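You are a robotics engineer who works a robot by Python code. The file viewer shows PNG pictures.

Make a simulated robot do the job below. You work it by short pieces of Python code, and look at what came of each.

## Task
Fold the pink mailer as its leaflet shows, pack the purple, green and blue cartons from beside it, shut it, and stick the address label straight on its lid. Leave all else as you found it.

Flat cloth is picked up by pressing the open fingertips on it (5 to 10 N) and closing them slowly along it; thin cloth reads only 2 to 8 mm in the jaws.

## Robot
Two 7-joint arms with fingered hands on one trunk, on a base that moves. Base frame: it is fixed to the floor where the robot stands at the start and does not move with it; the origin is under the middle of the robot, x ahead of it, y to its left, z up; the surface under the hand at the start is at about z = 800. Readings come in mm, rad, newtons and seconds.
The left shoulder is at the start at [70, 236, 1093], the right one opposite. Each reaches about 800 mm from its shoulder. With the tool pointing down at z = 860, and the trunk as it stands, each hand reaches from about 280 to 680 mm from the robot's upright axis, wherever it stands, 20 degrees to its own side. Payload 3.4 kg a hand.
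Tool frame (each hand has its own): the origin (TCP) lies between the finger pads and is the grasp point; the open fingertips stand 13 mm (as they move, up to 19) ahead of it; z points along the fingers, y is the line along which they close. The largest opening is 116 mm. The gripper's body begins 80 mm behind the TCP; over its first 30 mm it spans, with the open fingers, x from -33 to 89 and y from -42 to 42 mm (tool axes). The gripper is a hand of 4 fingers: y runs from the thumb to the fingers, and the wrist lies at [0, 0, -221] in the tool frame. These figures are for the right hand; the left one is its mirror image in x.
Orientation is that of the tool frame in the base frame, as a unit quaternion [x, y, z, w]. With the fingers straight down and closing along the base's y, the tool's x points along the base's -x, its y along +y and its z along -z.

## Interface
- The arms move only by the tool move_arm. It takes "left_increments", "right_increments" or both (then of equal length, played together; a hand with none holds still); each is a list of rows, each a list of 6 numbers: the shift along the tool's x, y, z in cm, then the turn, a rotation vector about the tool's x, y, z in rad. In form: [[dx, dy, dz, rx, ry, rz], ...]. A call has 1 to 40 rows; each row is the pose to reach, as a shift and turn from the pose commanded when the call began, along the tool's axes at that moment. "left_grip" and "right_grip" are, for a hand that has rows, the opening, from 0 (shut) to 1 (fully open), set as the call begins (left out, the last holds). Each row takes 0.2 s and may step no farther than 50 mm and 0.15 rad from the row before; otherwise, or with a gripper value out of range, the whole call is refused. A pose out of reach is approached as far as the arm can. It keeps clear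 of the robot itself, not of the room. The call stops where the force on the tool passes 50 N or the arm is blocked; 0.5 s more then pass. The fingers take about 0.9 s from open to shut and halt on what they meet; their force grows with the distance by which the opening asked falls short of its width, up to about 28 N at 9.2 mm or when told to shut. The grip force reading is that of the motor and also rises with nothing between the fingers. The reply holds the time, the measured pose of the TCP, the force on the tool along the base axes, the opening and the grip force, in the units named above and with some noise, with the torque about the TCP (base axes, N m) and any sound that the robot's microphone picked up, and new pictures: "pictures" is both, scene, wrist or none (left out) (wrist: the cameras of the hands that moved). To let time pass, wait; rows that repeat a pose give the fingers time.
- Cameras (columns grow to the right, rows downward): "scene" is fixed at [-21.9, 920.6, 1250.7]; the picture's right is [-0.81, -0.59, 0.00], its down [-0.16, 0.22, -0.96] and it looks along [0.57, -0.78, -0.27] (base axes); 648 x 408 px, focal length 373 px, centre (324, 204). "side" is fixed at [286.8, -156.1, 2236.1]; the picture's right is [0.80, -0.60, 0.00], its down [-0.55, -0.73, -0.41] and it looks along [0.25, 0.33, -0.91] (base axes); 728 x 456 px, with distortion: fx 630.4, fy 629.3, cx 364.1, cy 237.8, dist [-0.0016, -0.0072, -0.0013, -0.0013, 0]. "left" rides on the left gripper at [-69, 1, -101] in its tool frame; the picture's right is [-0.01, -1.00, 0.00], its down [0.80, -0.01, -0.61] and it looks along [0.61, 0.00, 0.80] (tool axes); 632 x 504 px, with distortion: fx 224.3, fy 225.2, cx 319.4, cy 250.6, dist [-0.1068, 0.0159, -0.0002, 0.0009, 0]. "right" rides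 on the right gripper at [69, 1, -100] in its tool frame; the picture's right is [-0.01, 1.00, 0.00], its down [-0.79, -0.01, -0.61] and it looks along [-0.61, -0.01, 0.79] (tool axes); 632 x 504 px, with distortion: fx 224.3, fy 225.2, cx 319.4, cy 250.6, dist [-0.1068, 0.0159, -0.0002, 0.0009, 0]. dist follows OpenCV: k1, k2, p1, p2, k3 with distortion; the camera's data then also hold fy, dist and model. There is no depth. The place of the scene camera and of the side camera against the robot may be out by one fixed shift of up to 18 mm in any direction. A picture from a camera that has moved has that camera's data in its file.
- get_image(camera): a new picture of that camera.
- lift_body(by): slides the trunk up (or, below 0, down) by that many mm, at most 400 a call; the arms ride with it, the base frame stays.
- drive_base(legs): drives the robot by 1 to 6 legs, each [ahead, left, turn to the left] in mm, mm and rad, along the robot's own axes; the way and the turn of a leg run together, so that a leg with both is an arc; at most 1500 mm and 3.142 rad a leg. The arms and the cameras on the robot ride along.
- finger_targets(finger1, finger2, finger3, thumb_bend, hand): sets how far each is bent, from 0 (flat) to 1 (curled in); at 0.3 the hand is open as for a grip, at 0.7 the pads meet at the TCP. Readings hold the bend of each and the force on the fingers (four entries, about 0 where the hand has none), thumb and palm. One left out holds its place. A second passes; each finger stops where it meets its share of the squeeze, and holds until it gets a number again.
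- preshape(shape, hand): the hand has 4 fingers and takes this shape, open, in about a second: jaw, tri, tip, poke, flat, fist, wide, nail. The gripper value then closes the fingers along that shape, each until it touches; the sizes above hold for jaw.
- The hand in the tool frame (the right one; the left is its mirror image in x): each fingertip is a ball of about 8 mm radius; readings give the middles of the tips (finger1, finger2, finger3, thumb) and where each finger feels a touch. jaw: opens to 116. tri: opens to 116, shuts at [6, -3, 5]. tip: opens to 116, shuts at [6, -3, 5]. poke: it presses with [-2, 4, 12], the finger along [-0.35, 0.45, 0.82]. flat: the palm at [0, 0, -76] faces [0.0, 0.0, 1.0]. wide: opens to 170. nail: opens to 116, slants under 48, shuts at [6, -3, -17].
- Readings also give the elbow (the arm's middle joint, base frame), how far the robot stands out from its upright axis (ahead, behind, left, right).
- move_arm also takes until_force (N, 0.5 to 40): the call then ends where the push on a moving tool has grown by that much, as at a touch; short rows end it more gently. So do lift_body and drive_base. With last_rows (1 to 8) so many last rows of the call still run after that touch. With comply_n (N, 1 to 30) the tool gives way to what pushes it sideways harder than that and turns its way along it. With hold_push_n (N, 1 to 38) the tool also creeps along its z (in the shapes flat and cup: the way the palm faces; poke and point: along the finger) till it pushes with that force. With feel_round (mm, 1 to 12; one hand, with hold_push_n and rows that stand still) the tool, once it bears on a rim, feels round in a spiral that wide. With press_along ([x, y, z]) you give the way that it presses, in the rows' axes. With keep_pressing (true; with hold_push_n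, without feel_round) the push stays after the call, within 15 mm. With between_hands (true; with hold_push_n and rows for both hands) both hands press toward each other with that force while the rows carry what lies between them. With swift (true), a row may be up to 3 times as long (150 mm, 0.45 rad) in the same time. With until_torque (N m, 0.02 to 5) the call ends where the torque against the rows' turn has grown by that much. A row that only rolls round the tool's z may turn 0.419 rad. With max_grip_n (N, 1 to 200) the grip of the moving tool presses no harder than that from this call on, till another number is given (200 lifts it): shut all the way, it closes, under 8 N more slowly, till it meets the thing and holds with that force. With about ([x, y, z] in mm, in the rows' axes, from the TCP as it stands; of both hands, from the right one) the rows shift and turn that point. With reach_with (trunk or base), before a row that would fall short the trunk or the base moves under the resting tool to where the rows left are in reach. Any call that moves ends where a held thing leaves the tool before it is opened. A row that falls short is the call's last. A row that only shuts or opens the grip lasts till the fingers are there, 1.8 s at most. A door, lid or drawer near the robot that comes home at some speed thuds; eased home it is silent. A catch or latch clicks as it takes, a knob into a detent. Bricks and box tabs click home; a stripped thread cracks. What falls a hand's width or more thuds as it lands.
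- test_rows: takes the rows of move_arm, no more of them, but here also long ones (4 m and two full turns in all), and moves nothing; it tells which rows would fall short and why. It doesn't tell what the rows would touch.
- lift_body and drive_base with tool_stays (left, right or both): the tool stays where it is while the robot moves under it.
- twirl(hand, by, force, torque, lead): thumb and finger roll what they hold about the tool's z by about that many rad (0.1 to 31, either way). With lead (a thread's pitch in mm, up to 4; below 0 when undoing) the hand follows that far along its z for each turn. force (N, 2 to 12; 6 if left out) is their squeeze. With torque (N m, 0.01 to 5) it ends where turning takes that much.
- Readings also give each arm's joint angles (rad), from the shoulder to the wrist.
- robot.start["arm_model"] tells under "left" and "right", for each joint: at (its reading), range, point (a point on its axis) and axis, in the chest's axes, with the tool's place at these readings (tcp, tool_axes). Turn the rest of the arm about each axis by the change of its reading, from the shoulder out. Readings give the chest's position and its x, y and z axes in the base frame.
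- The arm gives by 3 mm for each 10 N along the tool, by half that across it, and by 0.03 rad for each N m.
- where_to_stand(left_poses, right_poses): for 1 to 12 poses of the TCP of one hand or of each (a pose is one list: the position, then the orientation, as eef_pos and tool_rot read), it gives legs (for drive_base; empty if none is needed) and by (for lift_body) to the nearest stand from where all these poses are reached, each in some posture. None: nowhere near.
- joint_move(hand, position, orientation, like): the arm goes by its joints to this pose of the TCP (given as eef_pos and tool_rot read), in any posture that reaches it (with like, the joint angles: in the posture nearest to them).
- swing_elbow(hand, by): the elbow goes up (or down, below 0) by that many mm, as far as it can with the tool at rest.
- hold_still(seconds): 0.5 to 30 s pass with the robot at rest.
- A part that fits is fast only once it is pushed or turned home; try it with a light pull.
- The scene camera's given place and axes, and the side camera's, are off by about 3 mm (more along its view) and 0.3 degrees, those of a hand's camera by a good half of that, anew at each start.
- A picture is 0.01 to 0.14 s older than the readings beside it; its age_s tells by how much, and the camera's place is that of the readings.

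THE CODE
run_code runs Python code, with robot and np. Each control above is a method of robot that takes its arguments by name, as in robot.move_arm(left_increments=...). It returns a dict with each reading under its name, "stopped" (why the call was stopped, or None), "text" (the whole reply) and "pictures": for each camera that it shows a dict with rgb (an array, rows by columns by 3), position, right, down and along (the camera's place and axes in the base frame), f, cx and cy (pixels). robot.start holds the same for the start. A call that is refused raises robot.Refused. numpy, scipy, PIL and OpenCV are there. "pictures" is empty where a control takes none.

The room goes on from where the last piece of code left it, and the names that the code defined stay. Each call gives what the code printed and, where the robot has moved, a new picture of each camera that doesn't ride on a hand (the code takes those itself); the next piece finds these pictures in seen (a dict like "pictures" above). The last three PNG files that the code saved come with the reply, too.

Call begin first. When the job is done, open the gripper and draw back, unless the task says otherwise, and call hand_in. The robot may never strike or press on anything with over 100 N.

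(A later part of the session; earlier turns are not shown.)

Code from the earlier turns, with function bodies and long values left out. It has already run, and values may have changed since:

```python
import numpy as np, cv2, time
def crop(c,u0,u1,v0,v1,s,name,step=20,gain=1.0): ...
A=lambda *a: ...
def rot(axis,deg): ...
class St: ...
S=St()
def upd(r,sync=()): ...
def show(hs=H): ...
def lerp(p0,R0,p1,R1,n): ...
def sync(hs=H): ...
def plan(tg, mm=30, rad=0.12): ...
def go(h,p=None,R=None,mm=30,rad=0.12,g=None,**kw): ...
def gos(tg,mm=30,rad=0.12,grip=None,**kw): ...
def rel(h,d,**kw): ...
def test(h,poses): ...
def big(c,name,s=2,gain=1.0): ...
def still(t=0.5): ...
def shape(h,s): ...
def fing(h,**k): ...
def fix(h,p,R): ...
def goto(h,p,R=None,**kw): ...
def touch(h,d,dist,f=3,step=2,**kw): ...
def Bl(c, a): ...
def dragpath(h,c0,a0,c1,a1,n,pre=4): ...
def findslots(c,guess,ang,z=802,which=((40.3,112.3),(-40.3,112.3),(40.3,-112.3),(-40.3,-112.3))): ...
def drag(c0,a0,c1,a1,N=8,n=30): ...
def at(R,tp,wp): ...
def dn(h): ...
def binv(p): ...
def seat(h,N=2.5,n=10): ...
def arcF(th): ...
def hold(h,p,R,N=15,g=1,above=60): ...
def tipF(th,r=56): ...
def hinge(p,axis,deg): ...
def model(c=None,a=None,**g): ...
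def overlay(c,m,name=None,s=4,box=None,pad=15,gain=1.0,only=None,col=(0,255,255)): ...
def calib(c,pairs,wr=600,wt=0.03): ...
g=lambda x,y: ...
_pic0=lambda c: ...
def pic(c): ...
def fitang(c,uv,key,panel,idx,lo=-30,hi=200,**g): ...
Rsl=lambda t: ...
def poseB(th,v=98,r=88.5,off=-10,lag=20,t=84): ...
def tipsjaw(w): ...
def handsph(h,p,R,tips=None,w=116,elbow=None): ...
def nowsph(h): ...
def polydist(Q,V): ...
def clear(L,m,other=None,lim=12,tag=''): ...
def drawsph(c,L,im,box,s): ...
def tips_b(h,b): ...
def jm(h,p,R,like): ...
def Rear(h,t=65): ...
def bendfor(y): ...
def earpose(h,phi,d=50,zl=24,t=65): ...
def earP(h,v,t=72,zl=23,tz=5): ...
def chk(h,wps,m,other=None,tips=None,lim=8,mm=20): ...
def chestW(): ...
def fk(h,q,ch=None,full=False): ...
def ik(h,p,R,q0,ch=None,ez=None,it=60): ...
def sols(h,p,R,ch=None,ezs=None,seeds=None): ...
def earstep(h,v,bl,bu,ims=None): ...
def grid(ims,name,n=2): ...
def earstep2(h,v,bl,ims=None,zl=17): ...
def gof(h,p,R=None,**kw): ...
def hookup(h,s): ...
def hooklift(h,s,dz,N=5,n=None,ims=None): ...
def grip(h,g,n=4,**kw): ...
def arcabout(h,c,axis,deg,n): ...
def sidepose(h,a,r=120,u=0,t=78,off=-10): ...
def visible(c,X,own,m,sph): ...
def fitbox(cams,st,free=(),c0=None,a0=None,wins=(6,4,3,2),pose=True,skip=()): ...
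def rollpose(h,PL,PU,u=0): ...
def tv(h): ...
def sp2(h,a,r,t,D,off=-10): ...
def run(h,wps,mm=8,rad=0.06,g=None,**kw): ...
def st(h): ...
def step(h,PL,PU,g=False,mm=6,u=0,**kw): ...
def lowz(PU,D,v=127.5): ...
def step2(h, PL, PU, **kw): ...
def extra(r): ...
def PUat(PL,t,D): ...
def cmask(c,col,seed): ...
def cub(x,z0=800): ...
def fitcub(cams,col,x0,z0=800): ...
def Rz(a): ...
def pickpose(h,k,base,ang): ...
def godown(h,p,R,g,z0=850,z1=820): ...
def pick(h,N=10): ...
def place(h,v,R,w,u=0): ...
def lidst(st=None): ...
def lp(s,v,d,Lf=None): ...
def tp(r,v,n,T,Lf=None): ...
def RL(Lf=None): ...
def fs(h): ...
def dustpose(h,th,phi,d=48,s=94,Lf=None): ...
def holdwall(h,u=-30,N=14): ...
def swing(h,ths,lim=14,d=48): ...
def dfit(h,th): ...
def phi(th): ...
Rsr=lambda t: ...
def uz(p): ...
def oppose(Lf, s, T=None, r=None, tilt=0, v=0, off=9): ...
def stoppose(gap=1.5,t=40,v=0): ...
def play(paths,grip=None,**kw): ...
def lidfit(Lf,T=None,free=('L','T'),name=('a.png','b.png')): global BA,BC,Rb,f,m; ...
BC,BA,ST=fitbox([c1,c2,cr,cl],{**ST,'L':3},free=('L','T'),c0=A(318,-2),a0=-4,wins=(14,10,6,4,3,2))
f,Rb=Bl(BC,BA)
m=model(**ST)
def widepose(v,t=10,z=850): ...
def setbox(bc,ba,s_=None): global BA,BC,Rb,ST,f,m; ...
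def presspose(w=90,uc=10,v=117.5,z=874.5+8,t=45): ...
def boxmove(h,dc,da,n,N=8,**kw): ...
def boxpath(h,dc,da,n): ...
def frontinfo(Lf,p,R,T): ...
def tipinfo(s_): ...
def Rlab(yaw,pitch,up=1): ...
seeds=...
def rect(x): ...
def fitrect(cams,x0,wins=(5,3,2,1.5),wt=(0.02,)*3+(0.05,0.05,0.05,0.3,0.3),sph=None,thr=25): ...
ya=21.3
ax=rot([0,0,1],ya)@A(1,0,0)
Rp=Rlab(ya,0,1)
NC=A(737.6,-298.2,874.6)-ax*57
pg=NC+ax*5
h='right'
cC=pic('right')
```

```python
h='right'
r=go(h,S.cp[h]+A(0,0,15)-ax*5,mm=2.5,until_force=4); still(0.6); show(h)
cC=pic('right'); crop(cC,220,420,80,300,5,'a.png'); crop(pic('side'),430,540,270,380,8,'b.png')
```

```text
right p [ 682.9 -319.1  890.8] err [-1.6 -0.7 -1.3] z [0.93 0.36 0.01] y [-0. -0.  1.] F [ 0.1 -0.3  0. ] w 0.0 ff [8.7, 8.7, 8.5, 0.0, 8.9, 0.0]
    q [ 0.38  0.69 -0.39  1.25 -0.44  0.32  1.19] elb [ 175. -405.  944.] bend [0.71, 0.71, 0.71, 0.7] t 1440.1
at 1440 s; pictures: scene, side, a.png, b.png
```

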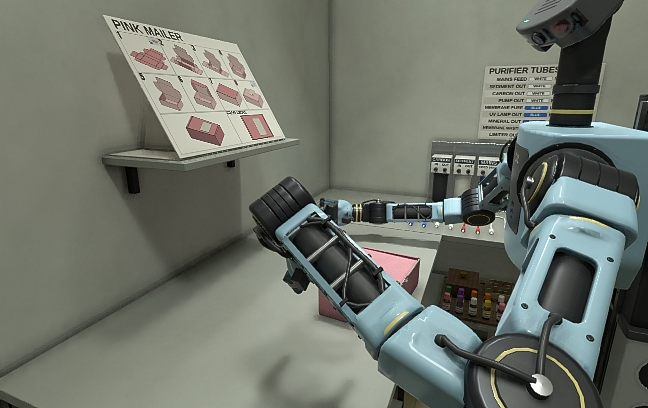

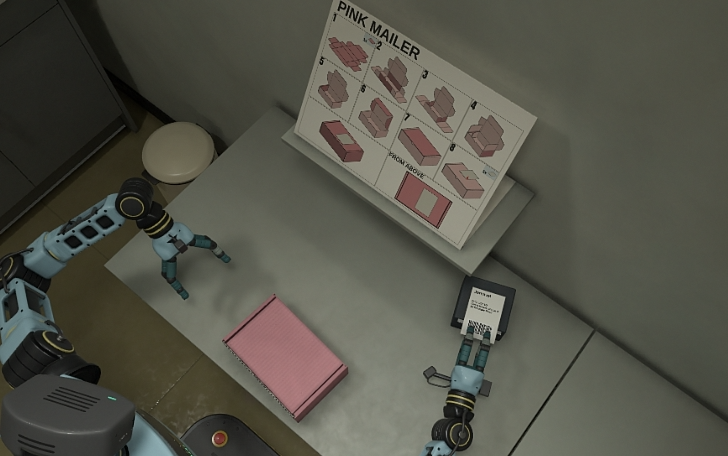

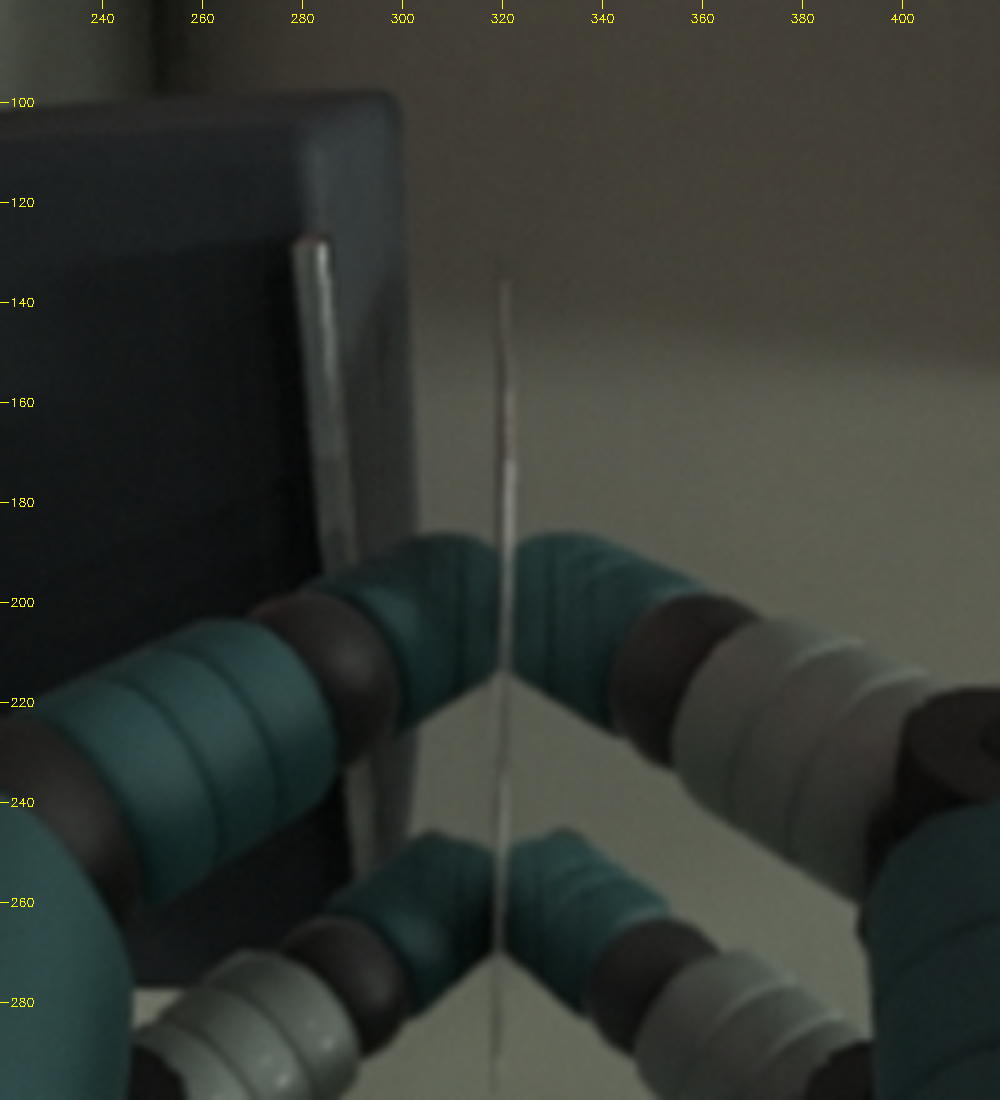

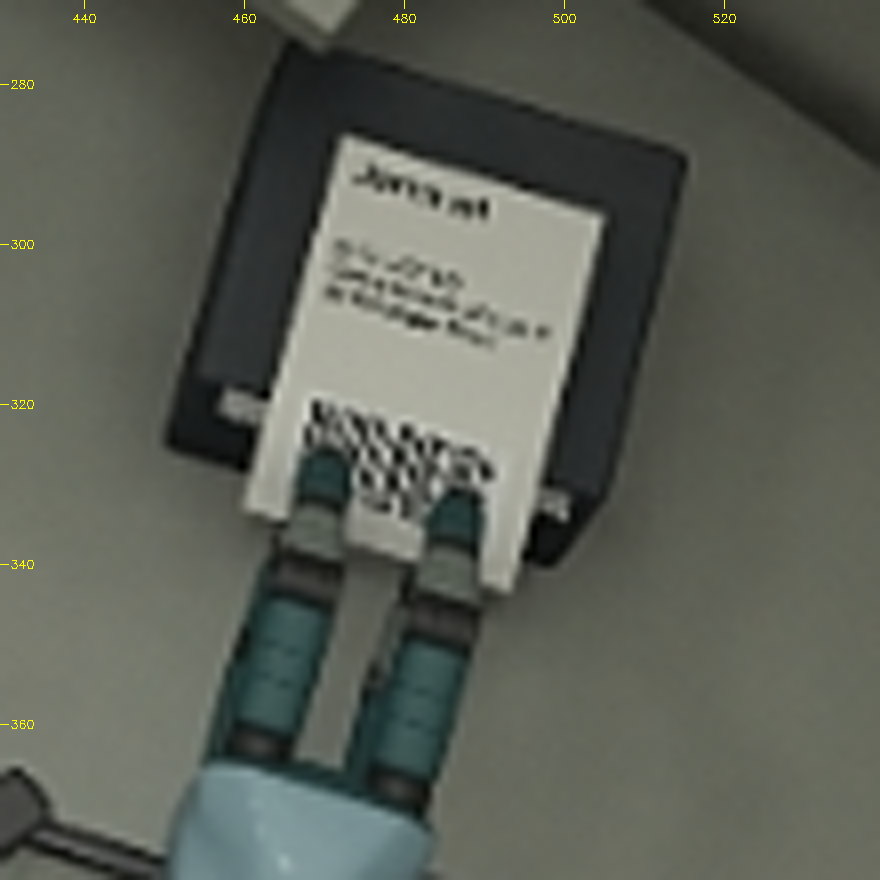

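```python
h='right'
run(h,[(S.cp[h]+A(0,0,40)-ax*20,Rp),(S.cp[h]+A(0,0,110)-ax*110,Rp)],mm=12)
r=robot.drive_base(legs=[[-120,0,0]]); upd(r,sync=('left','right')); print(r.get('stopped'),chestW()[0].round(1)); show('right'); show('left')
Rq=Rlab(BA,19,1); ph=f(-50,-21,1000)
sols(h,ph,Rq,ezs=[930,990,1050],seeds=seeds[:1]+[[0.44,0.25,-1.08,1.88,-0.71,-1.37,1.21]])
print('low'); sols(h,f(-52,-21,908),Rq,ezs=[900,960,1020],seeds=[[0.44,0.25,-1.08,1.88,-0.71,-1.37,1.21]])
print('steep'); sols(h,f(-75,-21,895),Rlab(BA,35,1),ezs=[900,960,1020],seeds=[[0.44,0.25,-1.08,1.88,-0.71,-1.37,1.21]])
RL_=stoppose(t=50)[1]; print('left'); sols('left',at(RL_,(19,-33,5),f(50,-21,884)),RL_,ezs=[1000,1060],seeds=[S.r['left_joint angles']])
crop(pic('right'),220,420,80,300,5,'a.png')
```

```text
None [-117.7    0.7 1137.8]
right p [ 462.3 -358.2 1002.7] err [0. 0. 0.] z [ 0.93  0.37 -0.  ] y [ 0. -0.  1.] F [0.3 0.9 0.4] w 0.0 ff [8.8, 8.6, 8.3, 0.0, 9.1, 0.1]
    q [-0.21  1.15  0.07  1.87 -0.24  0.14  1.37] elb [ -43. -487. 1023.] bend [0.71, 0.71, 0.71, 0.7] t 1445.4
left p [276.2 226.8 947.6] err [0. 0. 0.] z [-0.03 -0.63 -0.78] y [ 1.   -0.09  0.03] F [0.1 0.3 0. ] w 98.4 ff [0.0, 0.1, 0.0, 0.0, 0.0, 0.0]
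    q [ 0.29  1.07 -0.11  2.02  1.81 -1.62  0.51] elb [  14.  474. 1018.] bend [0.35, 0.36, 0.36, 0.36] t 1445.4
 ez 930 [ 0.66  0.25 -1.21  2.27 -0.51 -1.88  1.08] elb [ 124. -279.  930.] margin 0.13
 ez 990 [ 0.97  0.34 -1.4   2.28 -0.25 -1.98  1.36] elb [ 172. -300.  990.] margin 0.02
low
 ez 900 [ 0.45  0.33 -1.27  2.14 -0.69 -1.65  1.23] elb [  73. -299.  900.] margin 0.35
 ez 960 [ 0.83  0.39 -1.57  2.14 -0.42 -1.83  1.52] elb [ 145. -313.  960.] margin 0.18
 ez 1020 [ 1.14  0.35 -1.81  2.14 -0.17 -1.91  1.78] elb [ 188. -305. 1020.] margin 0.10
steep
 ez 900 [ 0.46  0.27 -1.18  2.21 -0.4  -1.82  1.14] elb [  79. -285.  900.] margin 0.18
 ez 960 [ 0.82  0.37 -1.44  2.21 -0.1  -1.91  1.48] elb [ 146. -308.  960.] margin 0.10
 ez 1020 [ 1.12  0.37 -1.66  2.21  0.14 -1.9   1.74] elb [ 187. -309. 1020.] margin 0.11
left
 ez 1060 [ 1.23  0.09 -1.04  0.79  1.6  -1.33  0.43] elb [ 213.  235. 1060.] margin 0.49
at 1445 s; pictures: scene, side, a.png
```

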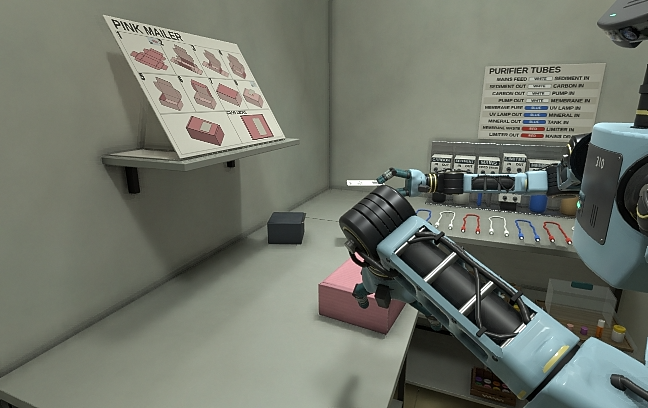

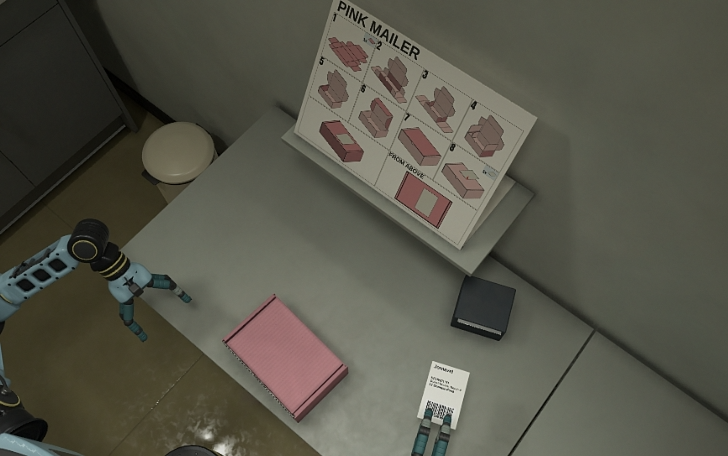

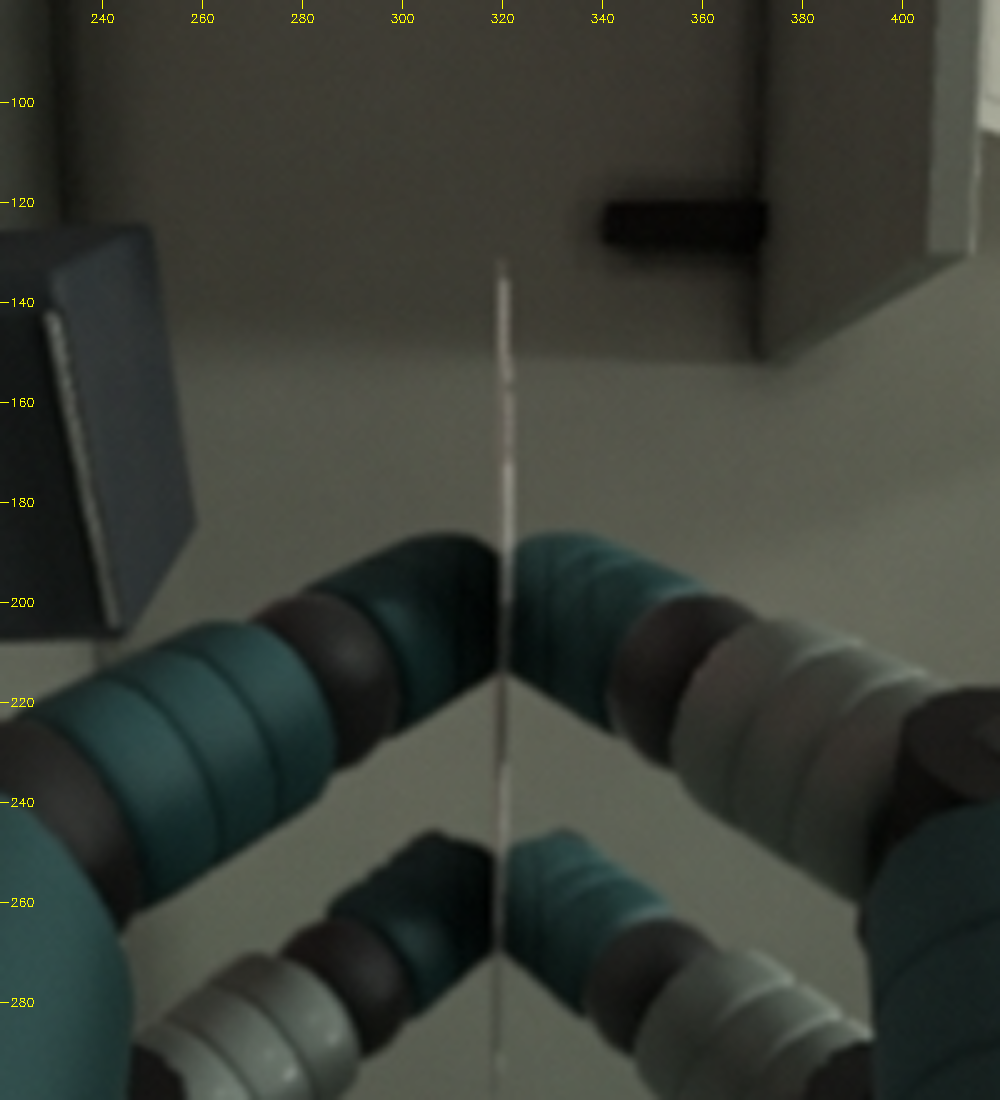

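```python
for bx,by,a in ((-130,70,-20),(-150,90,-22)):
    ch=(A(bx,by,1138),rot([0,0,1],a)); print(bx,by,a)
    sd=[[0.44,0.25,-1.08,1.88,-0.71,-1.37,1.21]]
    print('hi'); sols(h,ph,Rq,ch=ch,ezs=[930,990],seeds=sd)
    print('low'); sols(h,f(-52,-21,908),Rq,ch=ch,ezs=[900,960,1020],seeds=sd)
    print('steep'); sols(h,f(-75,-21,895),Rlab(BA,35,1),ch=ch,ezs=[900,960,1020],seeds=sd)
    print('left'); sols('left',at(RL_,(19,-33,5),f(50,-21,884)),RL_,ch=ch,ezs=[1000,1060],seeds=[S.r['left_joint angles']])
```

```text
-130 70 -20
hi
 ez 930 [ 0.67  0.16 -1.17  2.14 -0.34 -1.53  0.97] elb [  13. -254.  930.] margin 0.37
 ez 990 [ 0.97  0.26 -1.37  2.14 -0.15 -1.6   1.25] elb [  51. -293.  990.] margin 0.37
low
 ez 900 [ 0.47  0.23 -1.23  2.02 -0.54 -1.31  1.09] elb [ -36. -256.  900.] margin 0.49
 ez 960 [ 0.84  0.3  -1.53  2.02 -0.35 -1.45  1.39] elb [  23. -296.  960.] margin 0.49
 ez 1020 [ 1.14  0.28 -1.76  2.02 -0.18 -1.52  1.64] elb [  63. -305. 1020.] margin 0.49
steep
 ez 900 [ 0.47  0.17 -1.14  2.07 -0.26 -1.53  0.92] elb [ -27. -241.  900.] margin 0.44
 ez 960 [ 0.83  0.28 -1.41  2.07 -0.03 -1.58  1.25] elb [  27. -290.  960.] margin 0.43
 ez 1020 [ 1.12  0.29 -1.62  2.07  0.15 -1.56  1.51] elb [  62. -307. 1020.] margin 0.44
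left
 ez 1000 [ 0.92  0.39 -0.62  1.23  1.29 -1.42  0.7 ] elb [ 250.  276. 1000.] margin 0.59
 ez 1060 [ 1.19  0.59 -1.16  1.23  1.72 -1.14  0.72] elb [ 273.  312. 1060.] margin 0.87
-150 90 -22
hi
 ez 930 [ 0.66  0.16 -1.11  2.08 -0.29 -1.43  0.92] elb [ -17. -238.  930.] margin 0.44
 ez 990 [ 0.97  0.27 -1.33  2.08 -0.12 -1.49  1.2 ] elb [  17. -282.  990.] margin 0.44
low
 ez 900 [ 0.47  0.21 -1.16  1.96 -0.49 -1.21  1.03] elb [ -65. -235.  900.] margin 0.56
 ez 960 [ 0.84  0.31 -1.47  1.96 -0.32 -1.34  1.35] elb [ -10. -282.  960.] margin 0.55
 ez 1020 [ 1.13  0.3  -1.72  1.96 -0.17 -1.4   1.61] elb [  28. -296. 1020.] margin 0.56
steep
 ez 900 [ 0.47  0.14 -1.07  2.01 -0.22 -1.45  0.84] elb [ -55. -219.  900.] margin 0.50
 ez 960 [ 0.83  0.28 -1.35  2.01  0.   -1.49  1.18] elb [  -6. -276.  960.] margin 0.50
 ez 1020 [ 1.12  0.31 -1.58  2.01  0.17 -1.46  1.44] elb [  27. -297. 1020.] margin 0.50
left
 ez 1000 [ 0.93  0.29 -0.47  1.1   1.15 -1.48  0.63] elb [ 236.  257. 1000.] margin 0.53
 ez 1060 [ 1.2   0.53 -1.12  1.1   1.7  -1.17  0.68] elb [ 263.  302. 1060.] margin 0.84
at 1445 s; pictures: none, as the robot has not moved
```

```python
go('left',S.cp['left']+A(0,30,50),mm=20)
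r=robot.drive_base(legs=[[-12,70,0],[0,0,-0.35]]); upd(r,sync=('left','right')); print(r.get('stopped'),chestW()[0].round(1)); show('right')
go('left',A(450,220,990),RL_,mm=25,g=50/116); show('left')
h='right'
qg,e,el=ik(h,ph,Rq,[0.67,0.16,-1.17,2.14,-0.34,-1.53,0.97],ez=960); print(qg.round(2),e,el.round(0))
q0=np.array(S.r['right_joint angles'])
for t in np.linspace(0,1,9):
    p,R,pts,_=fk(h,q0+(qg-q0)*t,None,True); print(round(t,2),p.round(0),'far',(p+R[:,2]*110).round(0),'up',R[:,1].round(2),'wrist',pts[5].round(0),'elbow',pts[3].round(0))
```

```text
None [-131.6   68.7 1137.4]
right p [ 283.  -472.6 1002.6] err [0. 0. 0.] z [1.   0.01 0.  ] y [-0. -0.  1.] F [-0.1 -0.6  0.4] w 0.0 ff [9.2, 8.6, 8.5, 0.0, 9.1, 0.0]
    q [-0.22  1.15  0.07  1.87 -0.24  0.14  1.37] elb [-238. -414. 1024.] bend [0.71, 0.71, 0.71, 0.7] t 1449.4
left p [450.9 223.1 991. ] err [0.9 3.1 1. ] z [-0.06 -0.64 -0.76] y [ 1.  -0.1  0. ] F [-0.4 -0.1  0. ] w 49.3 ff [0.0, 0.0, 0.1, 0.0, 0.0, 0.0]
    q [ 0.6   1.08 -0.16  1.53  1.77 -1.71  0.51] elb [ 196.  456. 1044.] bend [0.53, 0.53, 0.53, 0.53] t 1451.2
[ 0.84  0.2  -1.28  2.12 -0.23 -1.56  1.11] 0.0004819321741514099 [  31. -276.  960.]
0.0 [ 279. -473. 1005.] far [ 389. -472. 1005.] up [-0.01 -0.    1.  ] wrist [  57. -476. 1004.] elbow [-240. -412. 1023.]
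0.12 [ 300. -459.  976.] far [ 410. -471.  975.] up [ 0.  -0.1  1. ] wrist [  80. -436.  979.] elbow [-223. -400.  992.]
0.25 [ 326. -425.  954.] far [ 434. -445.  948.] up [ 0.02 -0.19  0.98] wrist [ 108. -386.  967.] elbow [-197. -387.  965.]
0.38 [ 352. -374.  941.] far [ 459. -397.  928.] up [ 0.06 -0.26  0.96] wrist [ 137. -328.  967.] elbow [-164. -372.  944.]
0.5 [ 373. -309.  940.] far [ 479. -331.  920.] up [ 0.11 -0.3   0.95] wrist [ 160. -264.  980.] elbow [-126. -356.  931.]
0.62 [ 385. -235.  949.] far [ 490. -254.  923.] up [ 0.18 -0.3   0.94] wrist [ 173. -197. 1002.] elbow [ -85. -339.  926.]
0.75 [ 383. -160.  965.] far [ 487. -175.  934.] up [ 0.24 -0.26  0.94] wrist [ 173. -130. 1028.] elbow [ -44. -320.  930.]
0.88 [366. -89. 984.] far [ 469. -101.  949.] up [ 0.3  -0.17  0.94] wrist [ 157.  -66. 1053.] elbow [  -5. -299.  941.]
1.0 [ 335.  -30. 1000.] far [439. -40. 964.] up [ 0.32 -0.03  0.95] wrist [ 127.  -10. 1072.] elbow [  31. -276.  960.]
at 1451 s; pictures: scene, side
```

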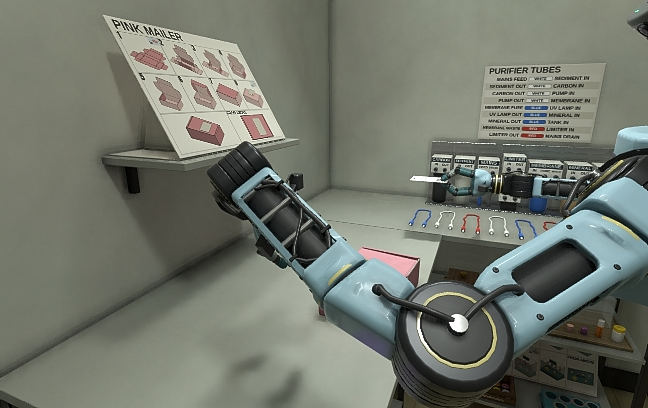

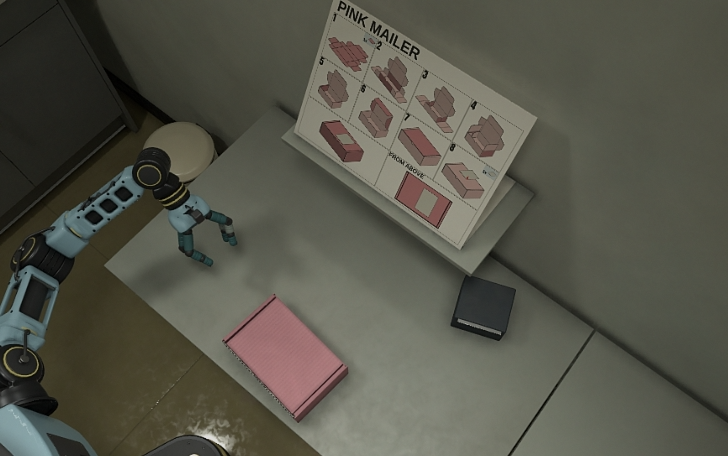

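```python
h='right'
pm=A(340,-260,1020); Rm=Rlab(BA,12,1)
qm,e,el=ik(h,pm,Rm,(q0+qg)/2,ez=980); print(qm.round(2),e)
P_=np.array([fk(h,q0+(qm-q0)*t)[0] for t in np.linspace(0,1,11)]); print(P_.max(0),P_.min(0))
jm(h,pm,Rm,qm)
ph=f(-52,-21,960); test(h,[(f(-52,-60,1000),Rq),(ph,Rq),(f(-52,-21,908),Rq)])
run(h,[(f(-52,-60,1000),Rq),(ph,Rq)],mm=15,rad=0.06); fix(h,ph,Rq); show(h)
cS=pic('side'); crop(cS,200,380,270,440,6,'a.png'); big(pic('right'),'b.png'); big(pic('left'),'c.png')
```

```text
[ 0.5   0.86 -0.7   2.28  0.05 -0.93  0.95] 3.931714744487925e-05
[ 343.5  -259.99 1020.  ] [ 278.94 -473.15 1004.85]
right p [ 340.4 -261.4 1020.2] err [0. 0. 0.] z [ 0.97 -0.09 -0.21] y [ 0.21 -0.02  0.98] F [-0.6  0.   0.6] w 0.0 ff [8.3, 8.8, 8.7, 0.0, 8.2, 0.1]
    q [ 0.89  1.06 -1.12  2.3   0.   -0.92  1.29] elb [-111. -432. 1048.] bend [0.71, 0.71, 0.71, 0.7] t 1454.0
every row is in reach
right fingertips at the last pose, as now bent (base frame): [[300.0, 209.0, 912.0], [305.0, 172.0, 912.0], [302.0, 171.0, 901.0], [298.0, 209.0, 901.0]]
right p [331.6 -31.9 959.2] err [-1.5 -2.5 -0.8] z [ 0.94 -0.09 -0.33] y [ 0.33 -0.03  0.95] F [ 0.  -0.3  0.2] w 0.0 ff [8.2, 8.6, 8.6, 0.1, 8.3, 0.0]
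    q [ 0.89  0.28 -1.44  2.11 -0.25 -1.53  1.28] elb [  28. -297.  974.] bend [0.71, 0.71, 0.71, 0.7] t 1458.4
at 1458 s; pictures: scene, side, a.png, b.png, c.png
```

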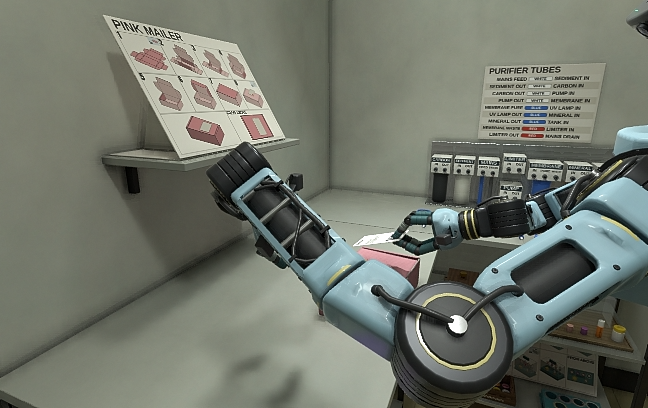

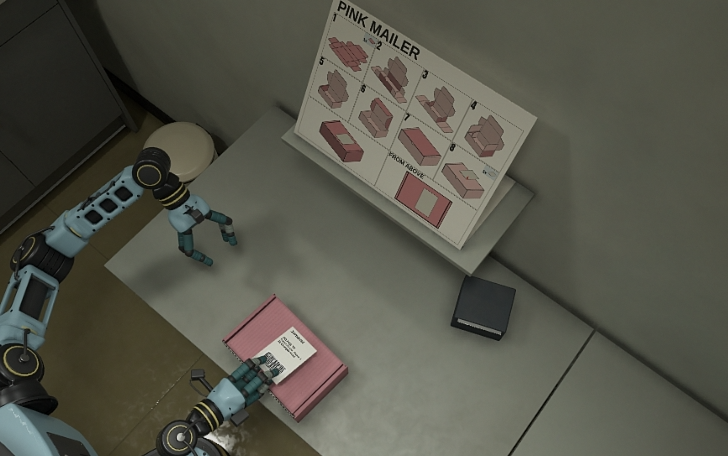

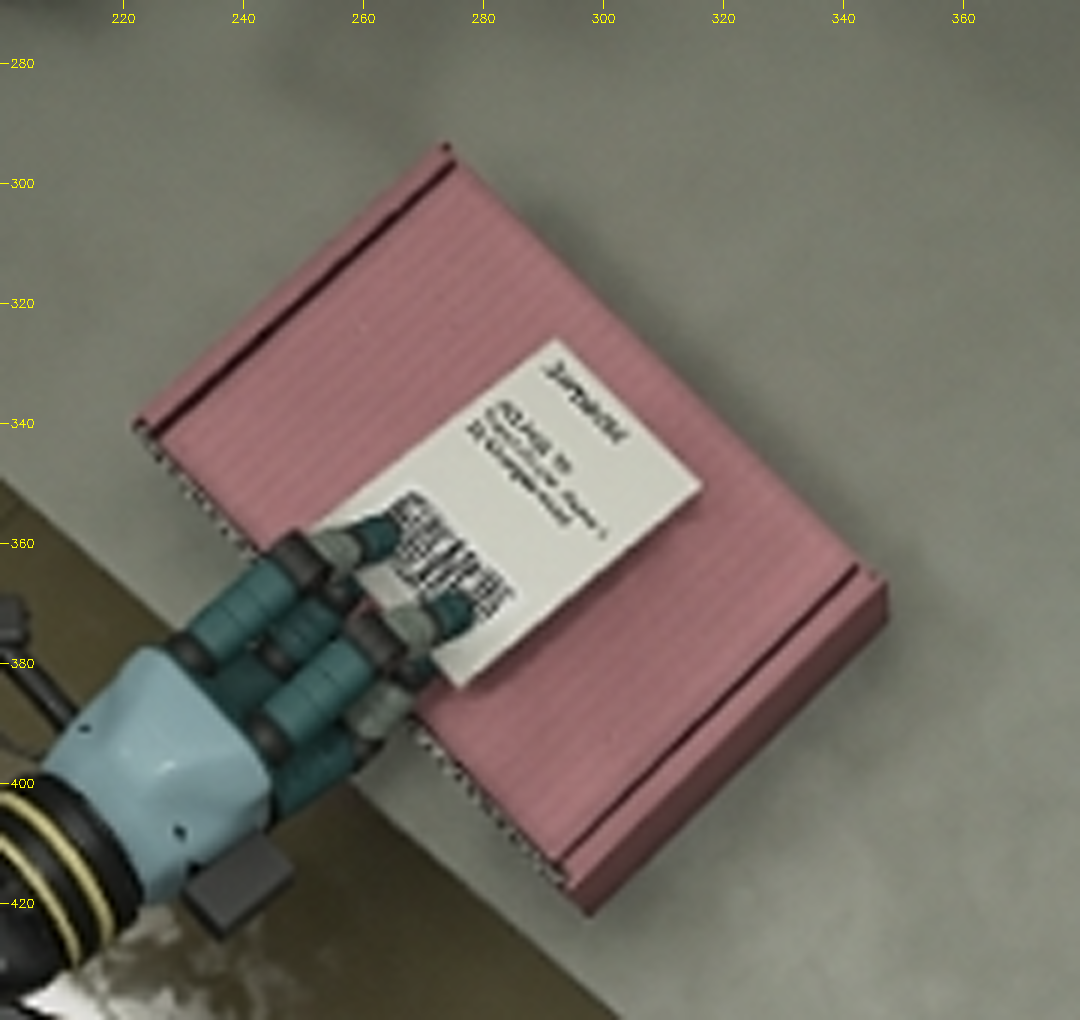

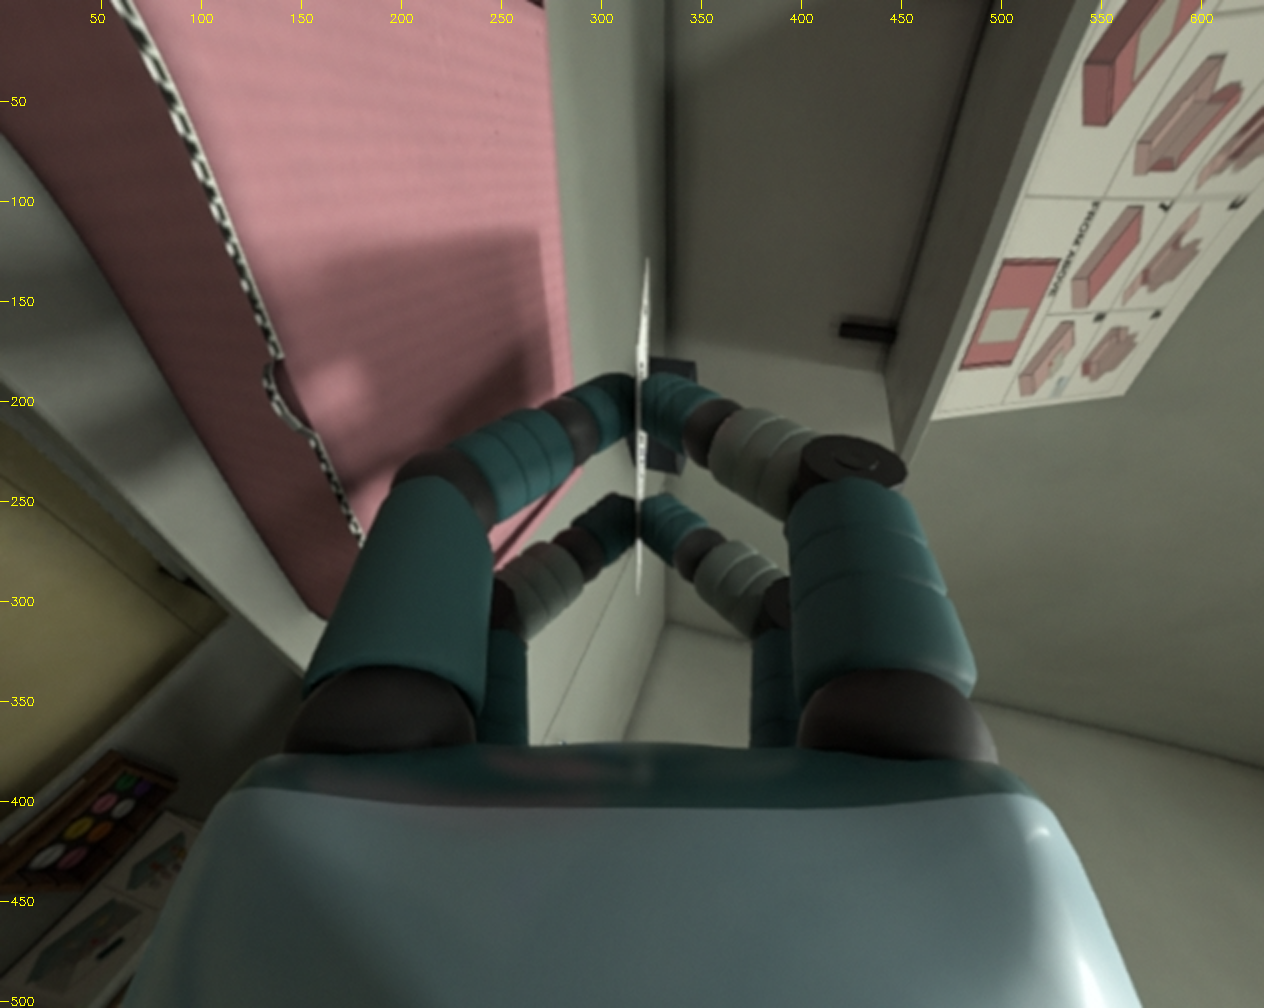

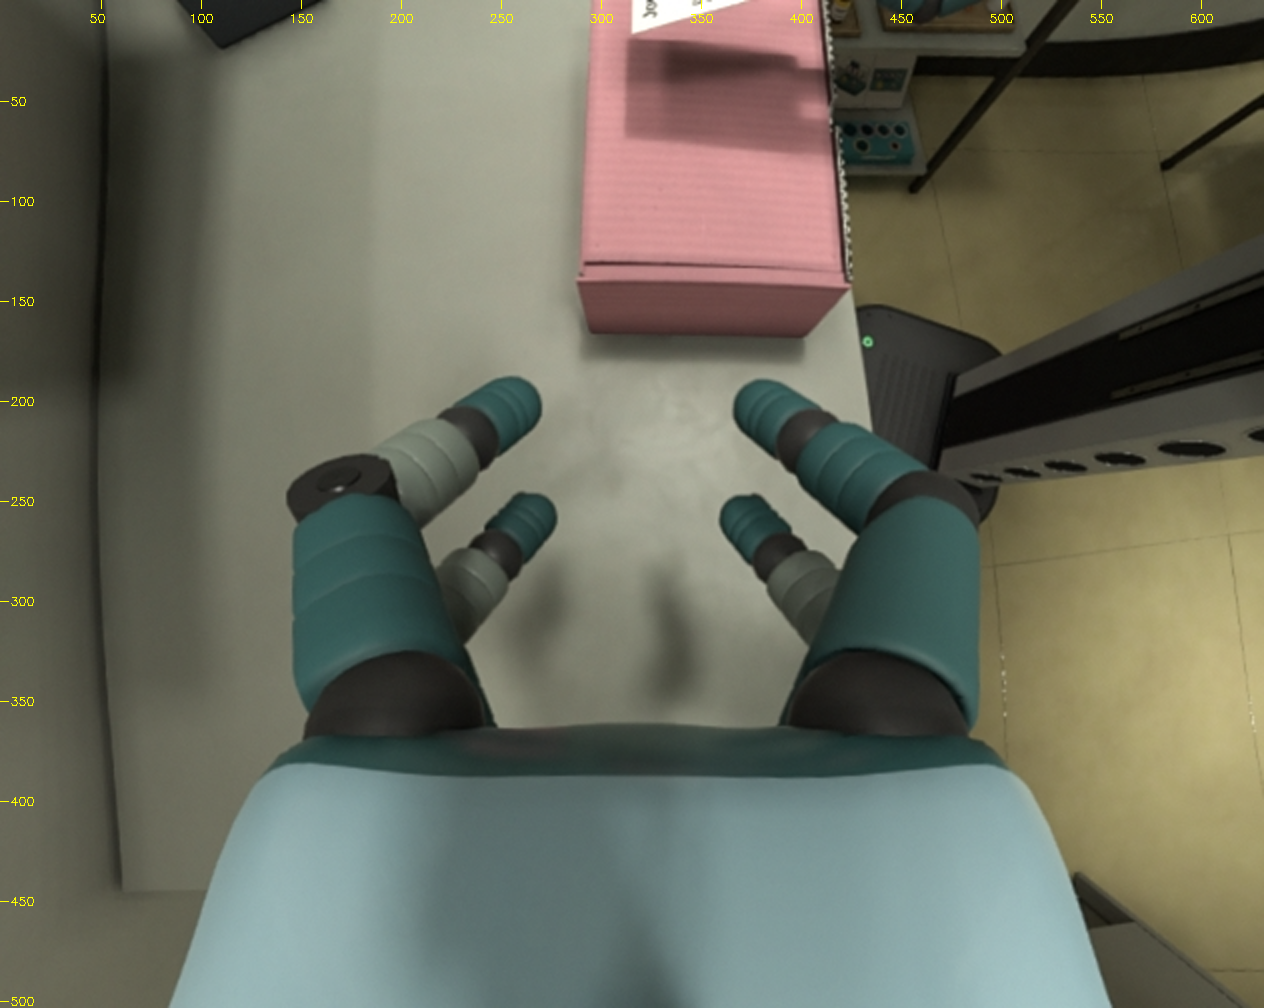

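```python
hl='left'
pv=f(40,70,965); test(hl,[(pv,RL_)])
chk(hl,[(pv,RL_)],m,other=nowsph('right'),tips=[(-a,b,c) for a,b,c in tipsjaw(80)],lim=30)
go(hl,pv,RL_,mm=15,g=80/116); still(0.5)
SK=('dl','dr','T','il','ir','eFl','eFr','eBl','eBr')
def labfit(x0=None):
    cs=[pic('scene'),pic('side'),pic('right'),pic('left')]; sp=nowsph('left')+nowsph('right')
    for c in cs: c['sph']=sp
    return cs
cs=labfit()
for sub in ([1],[3],[2],[1,2,3]): bc,ba,s_=fitbox([cs[i] for i in sub],ST,wins=(4,3,2),skip=SK)
setbox(bc,ba)
c0=S.p['right']+S.R['right']@A(0,1.5,52)
x0=[*c0,BA,18,0,114.2,76.4]
for sub in ([1],[3],[1,3]):
    xl=fitrect([cs[i] for i in sub],x0,wins=(6,4,2,1.5),wt=(0.02,0.02,0.3,0.05,0.2,0.2,1,1),thr=15); print('  in box',binv(xl[:3]).round(1),'yaw',round(xl[3]-BA,2),'in tool',(S.R['right'].T@(xl[:3]-S.p['right'])).round(1))
overlay(cs[3],{'lab':rect(xl),**{k:m[k] for k in ('L','pl','pr','F')}},'a.png',2,box=(0,632,0,504)); overlay(cs[1],{'lab':rect(xl),**{k:m[k] for k in ('L','pl','pr','F')}},'b.png',6)
```

```text
every row is in reach
left fingertips at the last pose, as now bent (base frame): [[411.0, 279.0, 975.0], [407.0, 308.0, 951.0], [342.0, 299.0, 951.0], [347.0, 271.0, 975.0]]
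chk n=9: 
fit [387.57 -14.37  -5.58] {} n [374] med 0.49
fit [384.79 -13.68  -5.81] {} n [206] med 0.32
fit [383.41 -14.42  -5.66] {} n [115] med 0.17
fit [384.42 -13.87  -5.69] {} n [370, 115, 206] med 0.46
rect [379.3 -33.3 944.   -5.5  17.1   0.4 114.3  76.5] n [46] med 0.03
  in box [ -3.2 -19.9 944. ] yaw 0.17 in tool [ 2.7  1.  50.3]
rect [377.2 -36.7 945.7  -5.5  17.7   0.8 114.4  76.4] n [43] med 0.05
  in box [ -4.9 -23.4 945.7] yaw 0.21 in tool [-0.8  2.  48.1]
rect [378.4 -34.7 948.8  -5.3  17.4   1.7 112.1  75.6] n [46, 43] med 0.11
  in box [ -3.9 -21.3 948.8] yaw 0.37 in tool [ 1.3  5.2 48. ]
at 1463 s; pictures: scene, side, a.png, b.png
```

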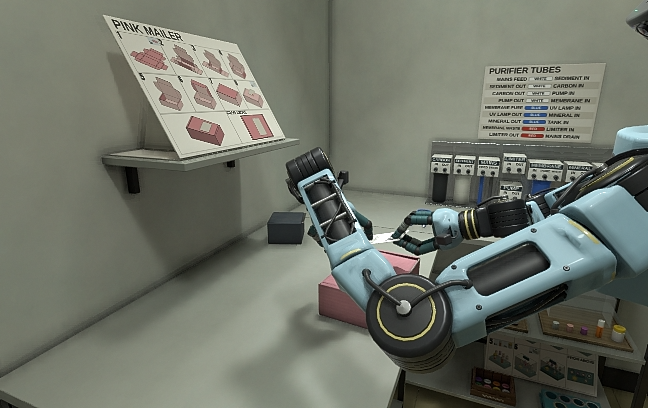

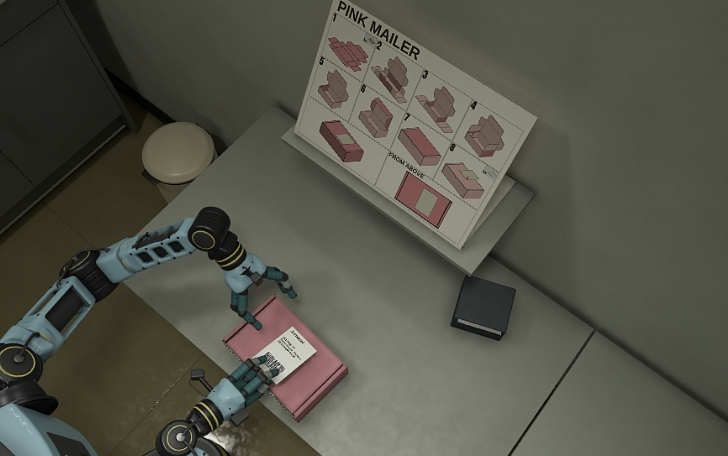

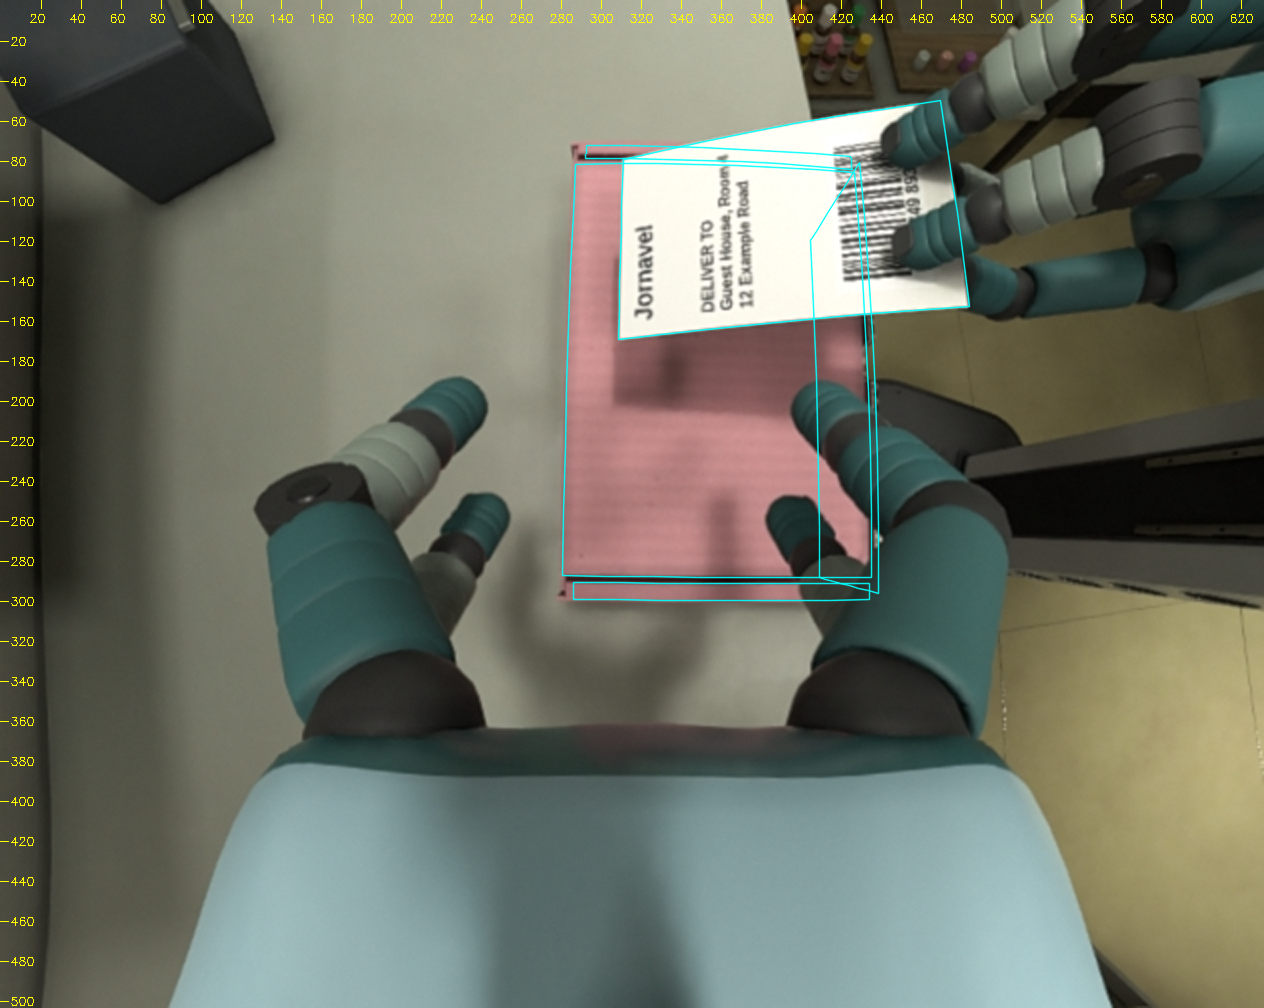

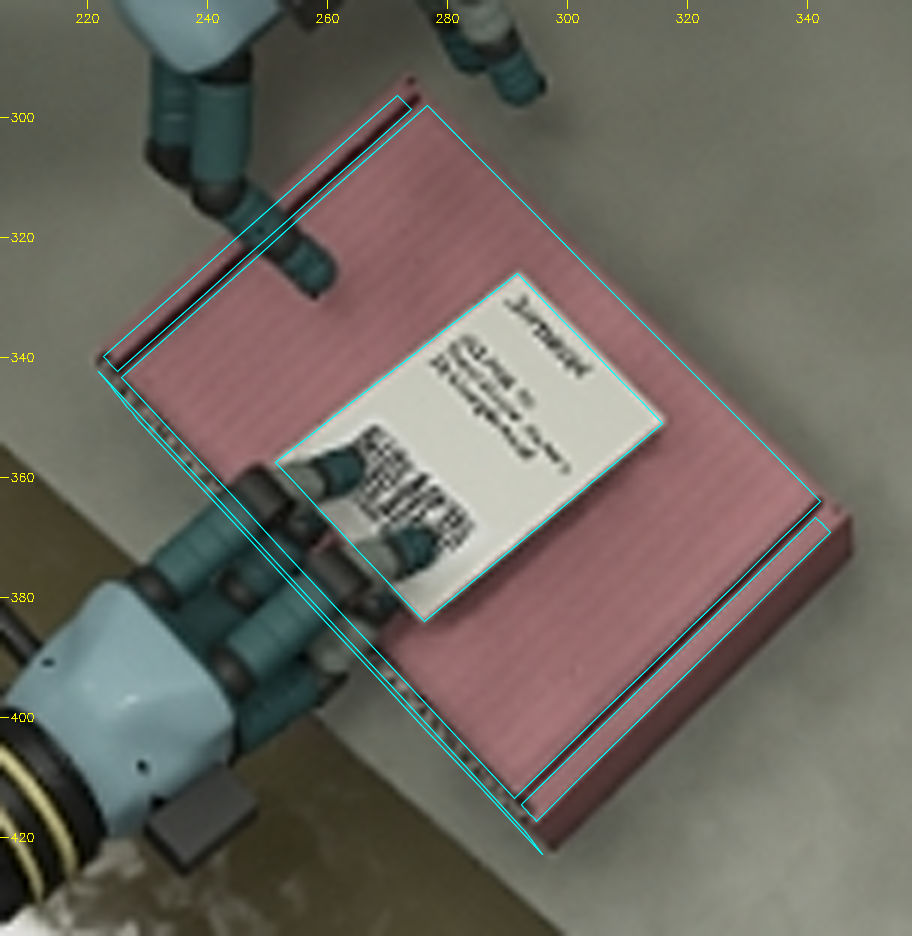

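```python
h='right'
TF=A(0.6,3.0,106.2)  # far edge's middle in the right tool frame
Rq=Rlab(BA-0.25,21,1)
def labpose(z,u=57.5,v=-21,R=None): 
    R=Rq if R is None else R
    return at(R,TF,f(u,v,z)),R
mm_={k:m[k] for k in ('L','F','pl','pr')}
chk(h,[labpose(880),labpose(873)],mm_,other=nowsph('left'),lim=25)
p,R=labpose(881)
r=go(h,p,R,mm=6,rad=0.03,until_force=2); fix(h,p,R); show(h)
go('left',f(45,50,940),RL_,mm=12); still(0.6)
def labmeas(x0):
    cs=labfit(); out=[]
    for i in (1,3):
        bc,ba,_=fitbox([cs[i]],ST,wins=(4,3,2),skip=SK)
        xl=fitrect([cs[i]],x0,wins=(6,4,2,1.5),wt=(0.02,0.02,0.3,0.05,0.2,0.2,1,1),thr=15); V=rect(xl)
        q=(V-A(bc[0],bc[1],0))@rot([0,0,1],ba); print('  cam',i,'far',q[2:].mean(0).round(1),'near',q[:2].mean(0).round(1),'yaw',round(xl[3]-ba,2)); out.append(xl)
    return cs,out
cs,xo=labmeas([*(S.p[h]+S.R[h]@A(0.6,2,49)),BA,19.5,0,114.2,76.4])
overlay(cs[3],{'lab':rect(xo[1])},'a.png',2,box=(0,632,0,504)); big(cs[2],'b.png')
```

```text
chk n=4: mid2/L:4@3 mid2/F:4@3 mid3/F:5@3 mid3/L:5@3 prox2/F:7@3 prox3/F:7@3 prox3/L:9@3 prox2/L:10@3 tip2/L:17@3 tip3/L:19@3
right p [339.9 -30.8 915.4] err [ 0.1 -0.1 -0.9] z [ 0.93 -0.1  -0.36] y [ 0.36 -0.03  0.93] F [-1.4  0.4 -0.2] w 0.0 ff [8.4, 8.5, 8.3, 0.0, 8.6, 0.1]
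    q [ 0.85  0.26 -1.48  2.01 -0.29 -1.47  1.34] elb [  24. -289.  961.] bend [0.71, 0.71, 0.71, 0.7] t 1465.7
fit [387.94 -14.37  -5.67] {} n [345] med 0.48
rect [386.9 -34.4 900.1  -6.7  19.3   0.3 114.2  76.4] n [46] med 0.05
  cam 1 far [ 54.9 -21.  881.2] near [-52.9 -19.1 919. ] yaw -1.02
fit [385.46 -11.68  -6.17] {} n [210] med 0.57
rect [385.2 -35.9 900.3  -6.5  19.5   0.8 114.2  76.4] n [40] med 0.05
  cam 3 far [ 56.2 -24.4 881.3] near [-51.5 -23.8 919.4] yaw -0.31
at 1467 s; pictures: scene, side, a.png, b.png
```

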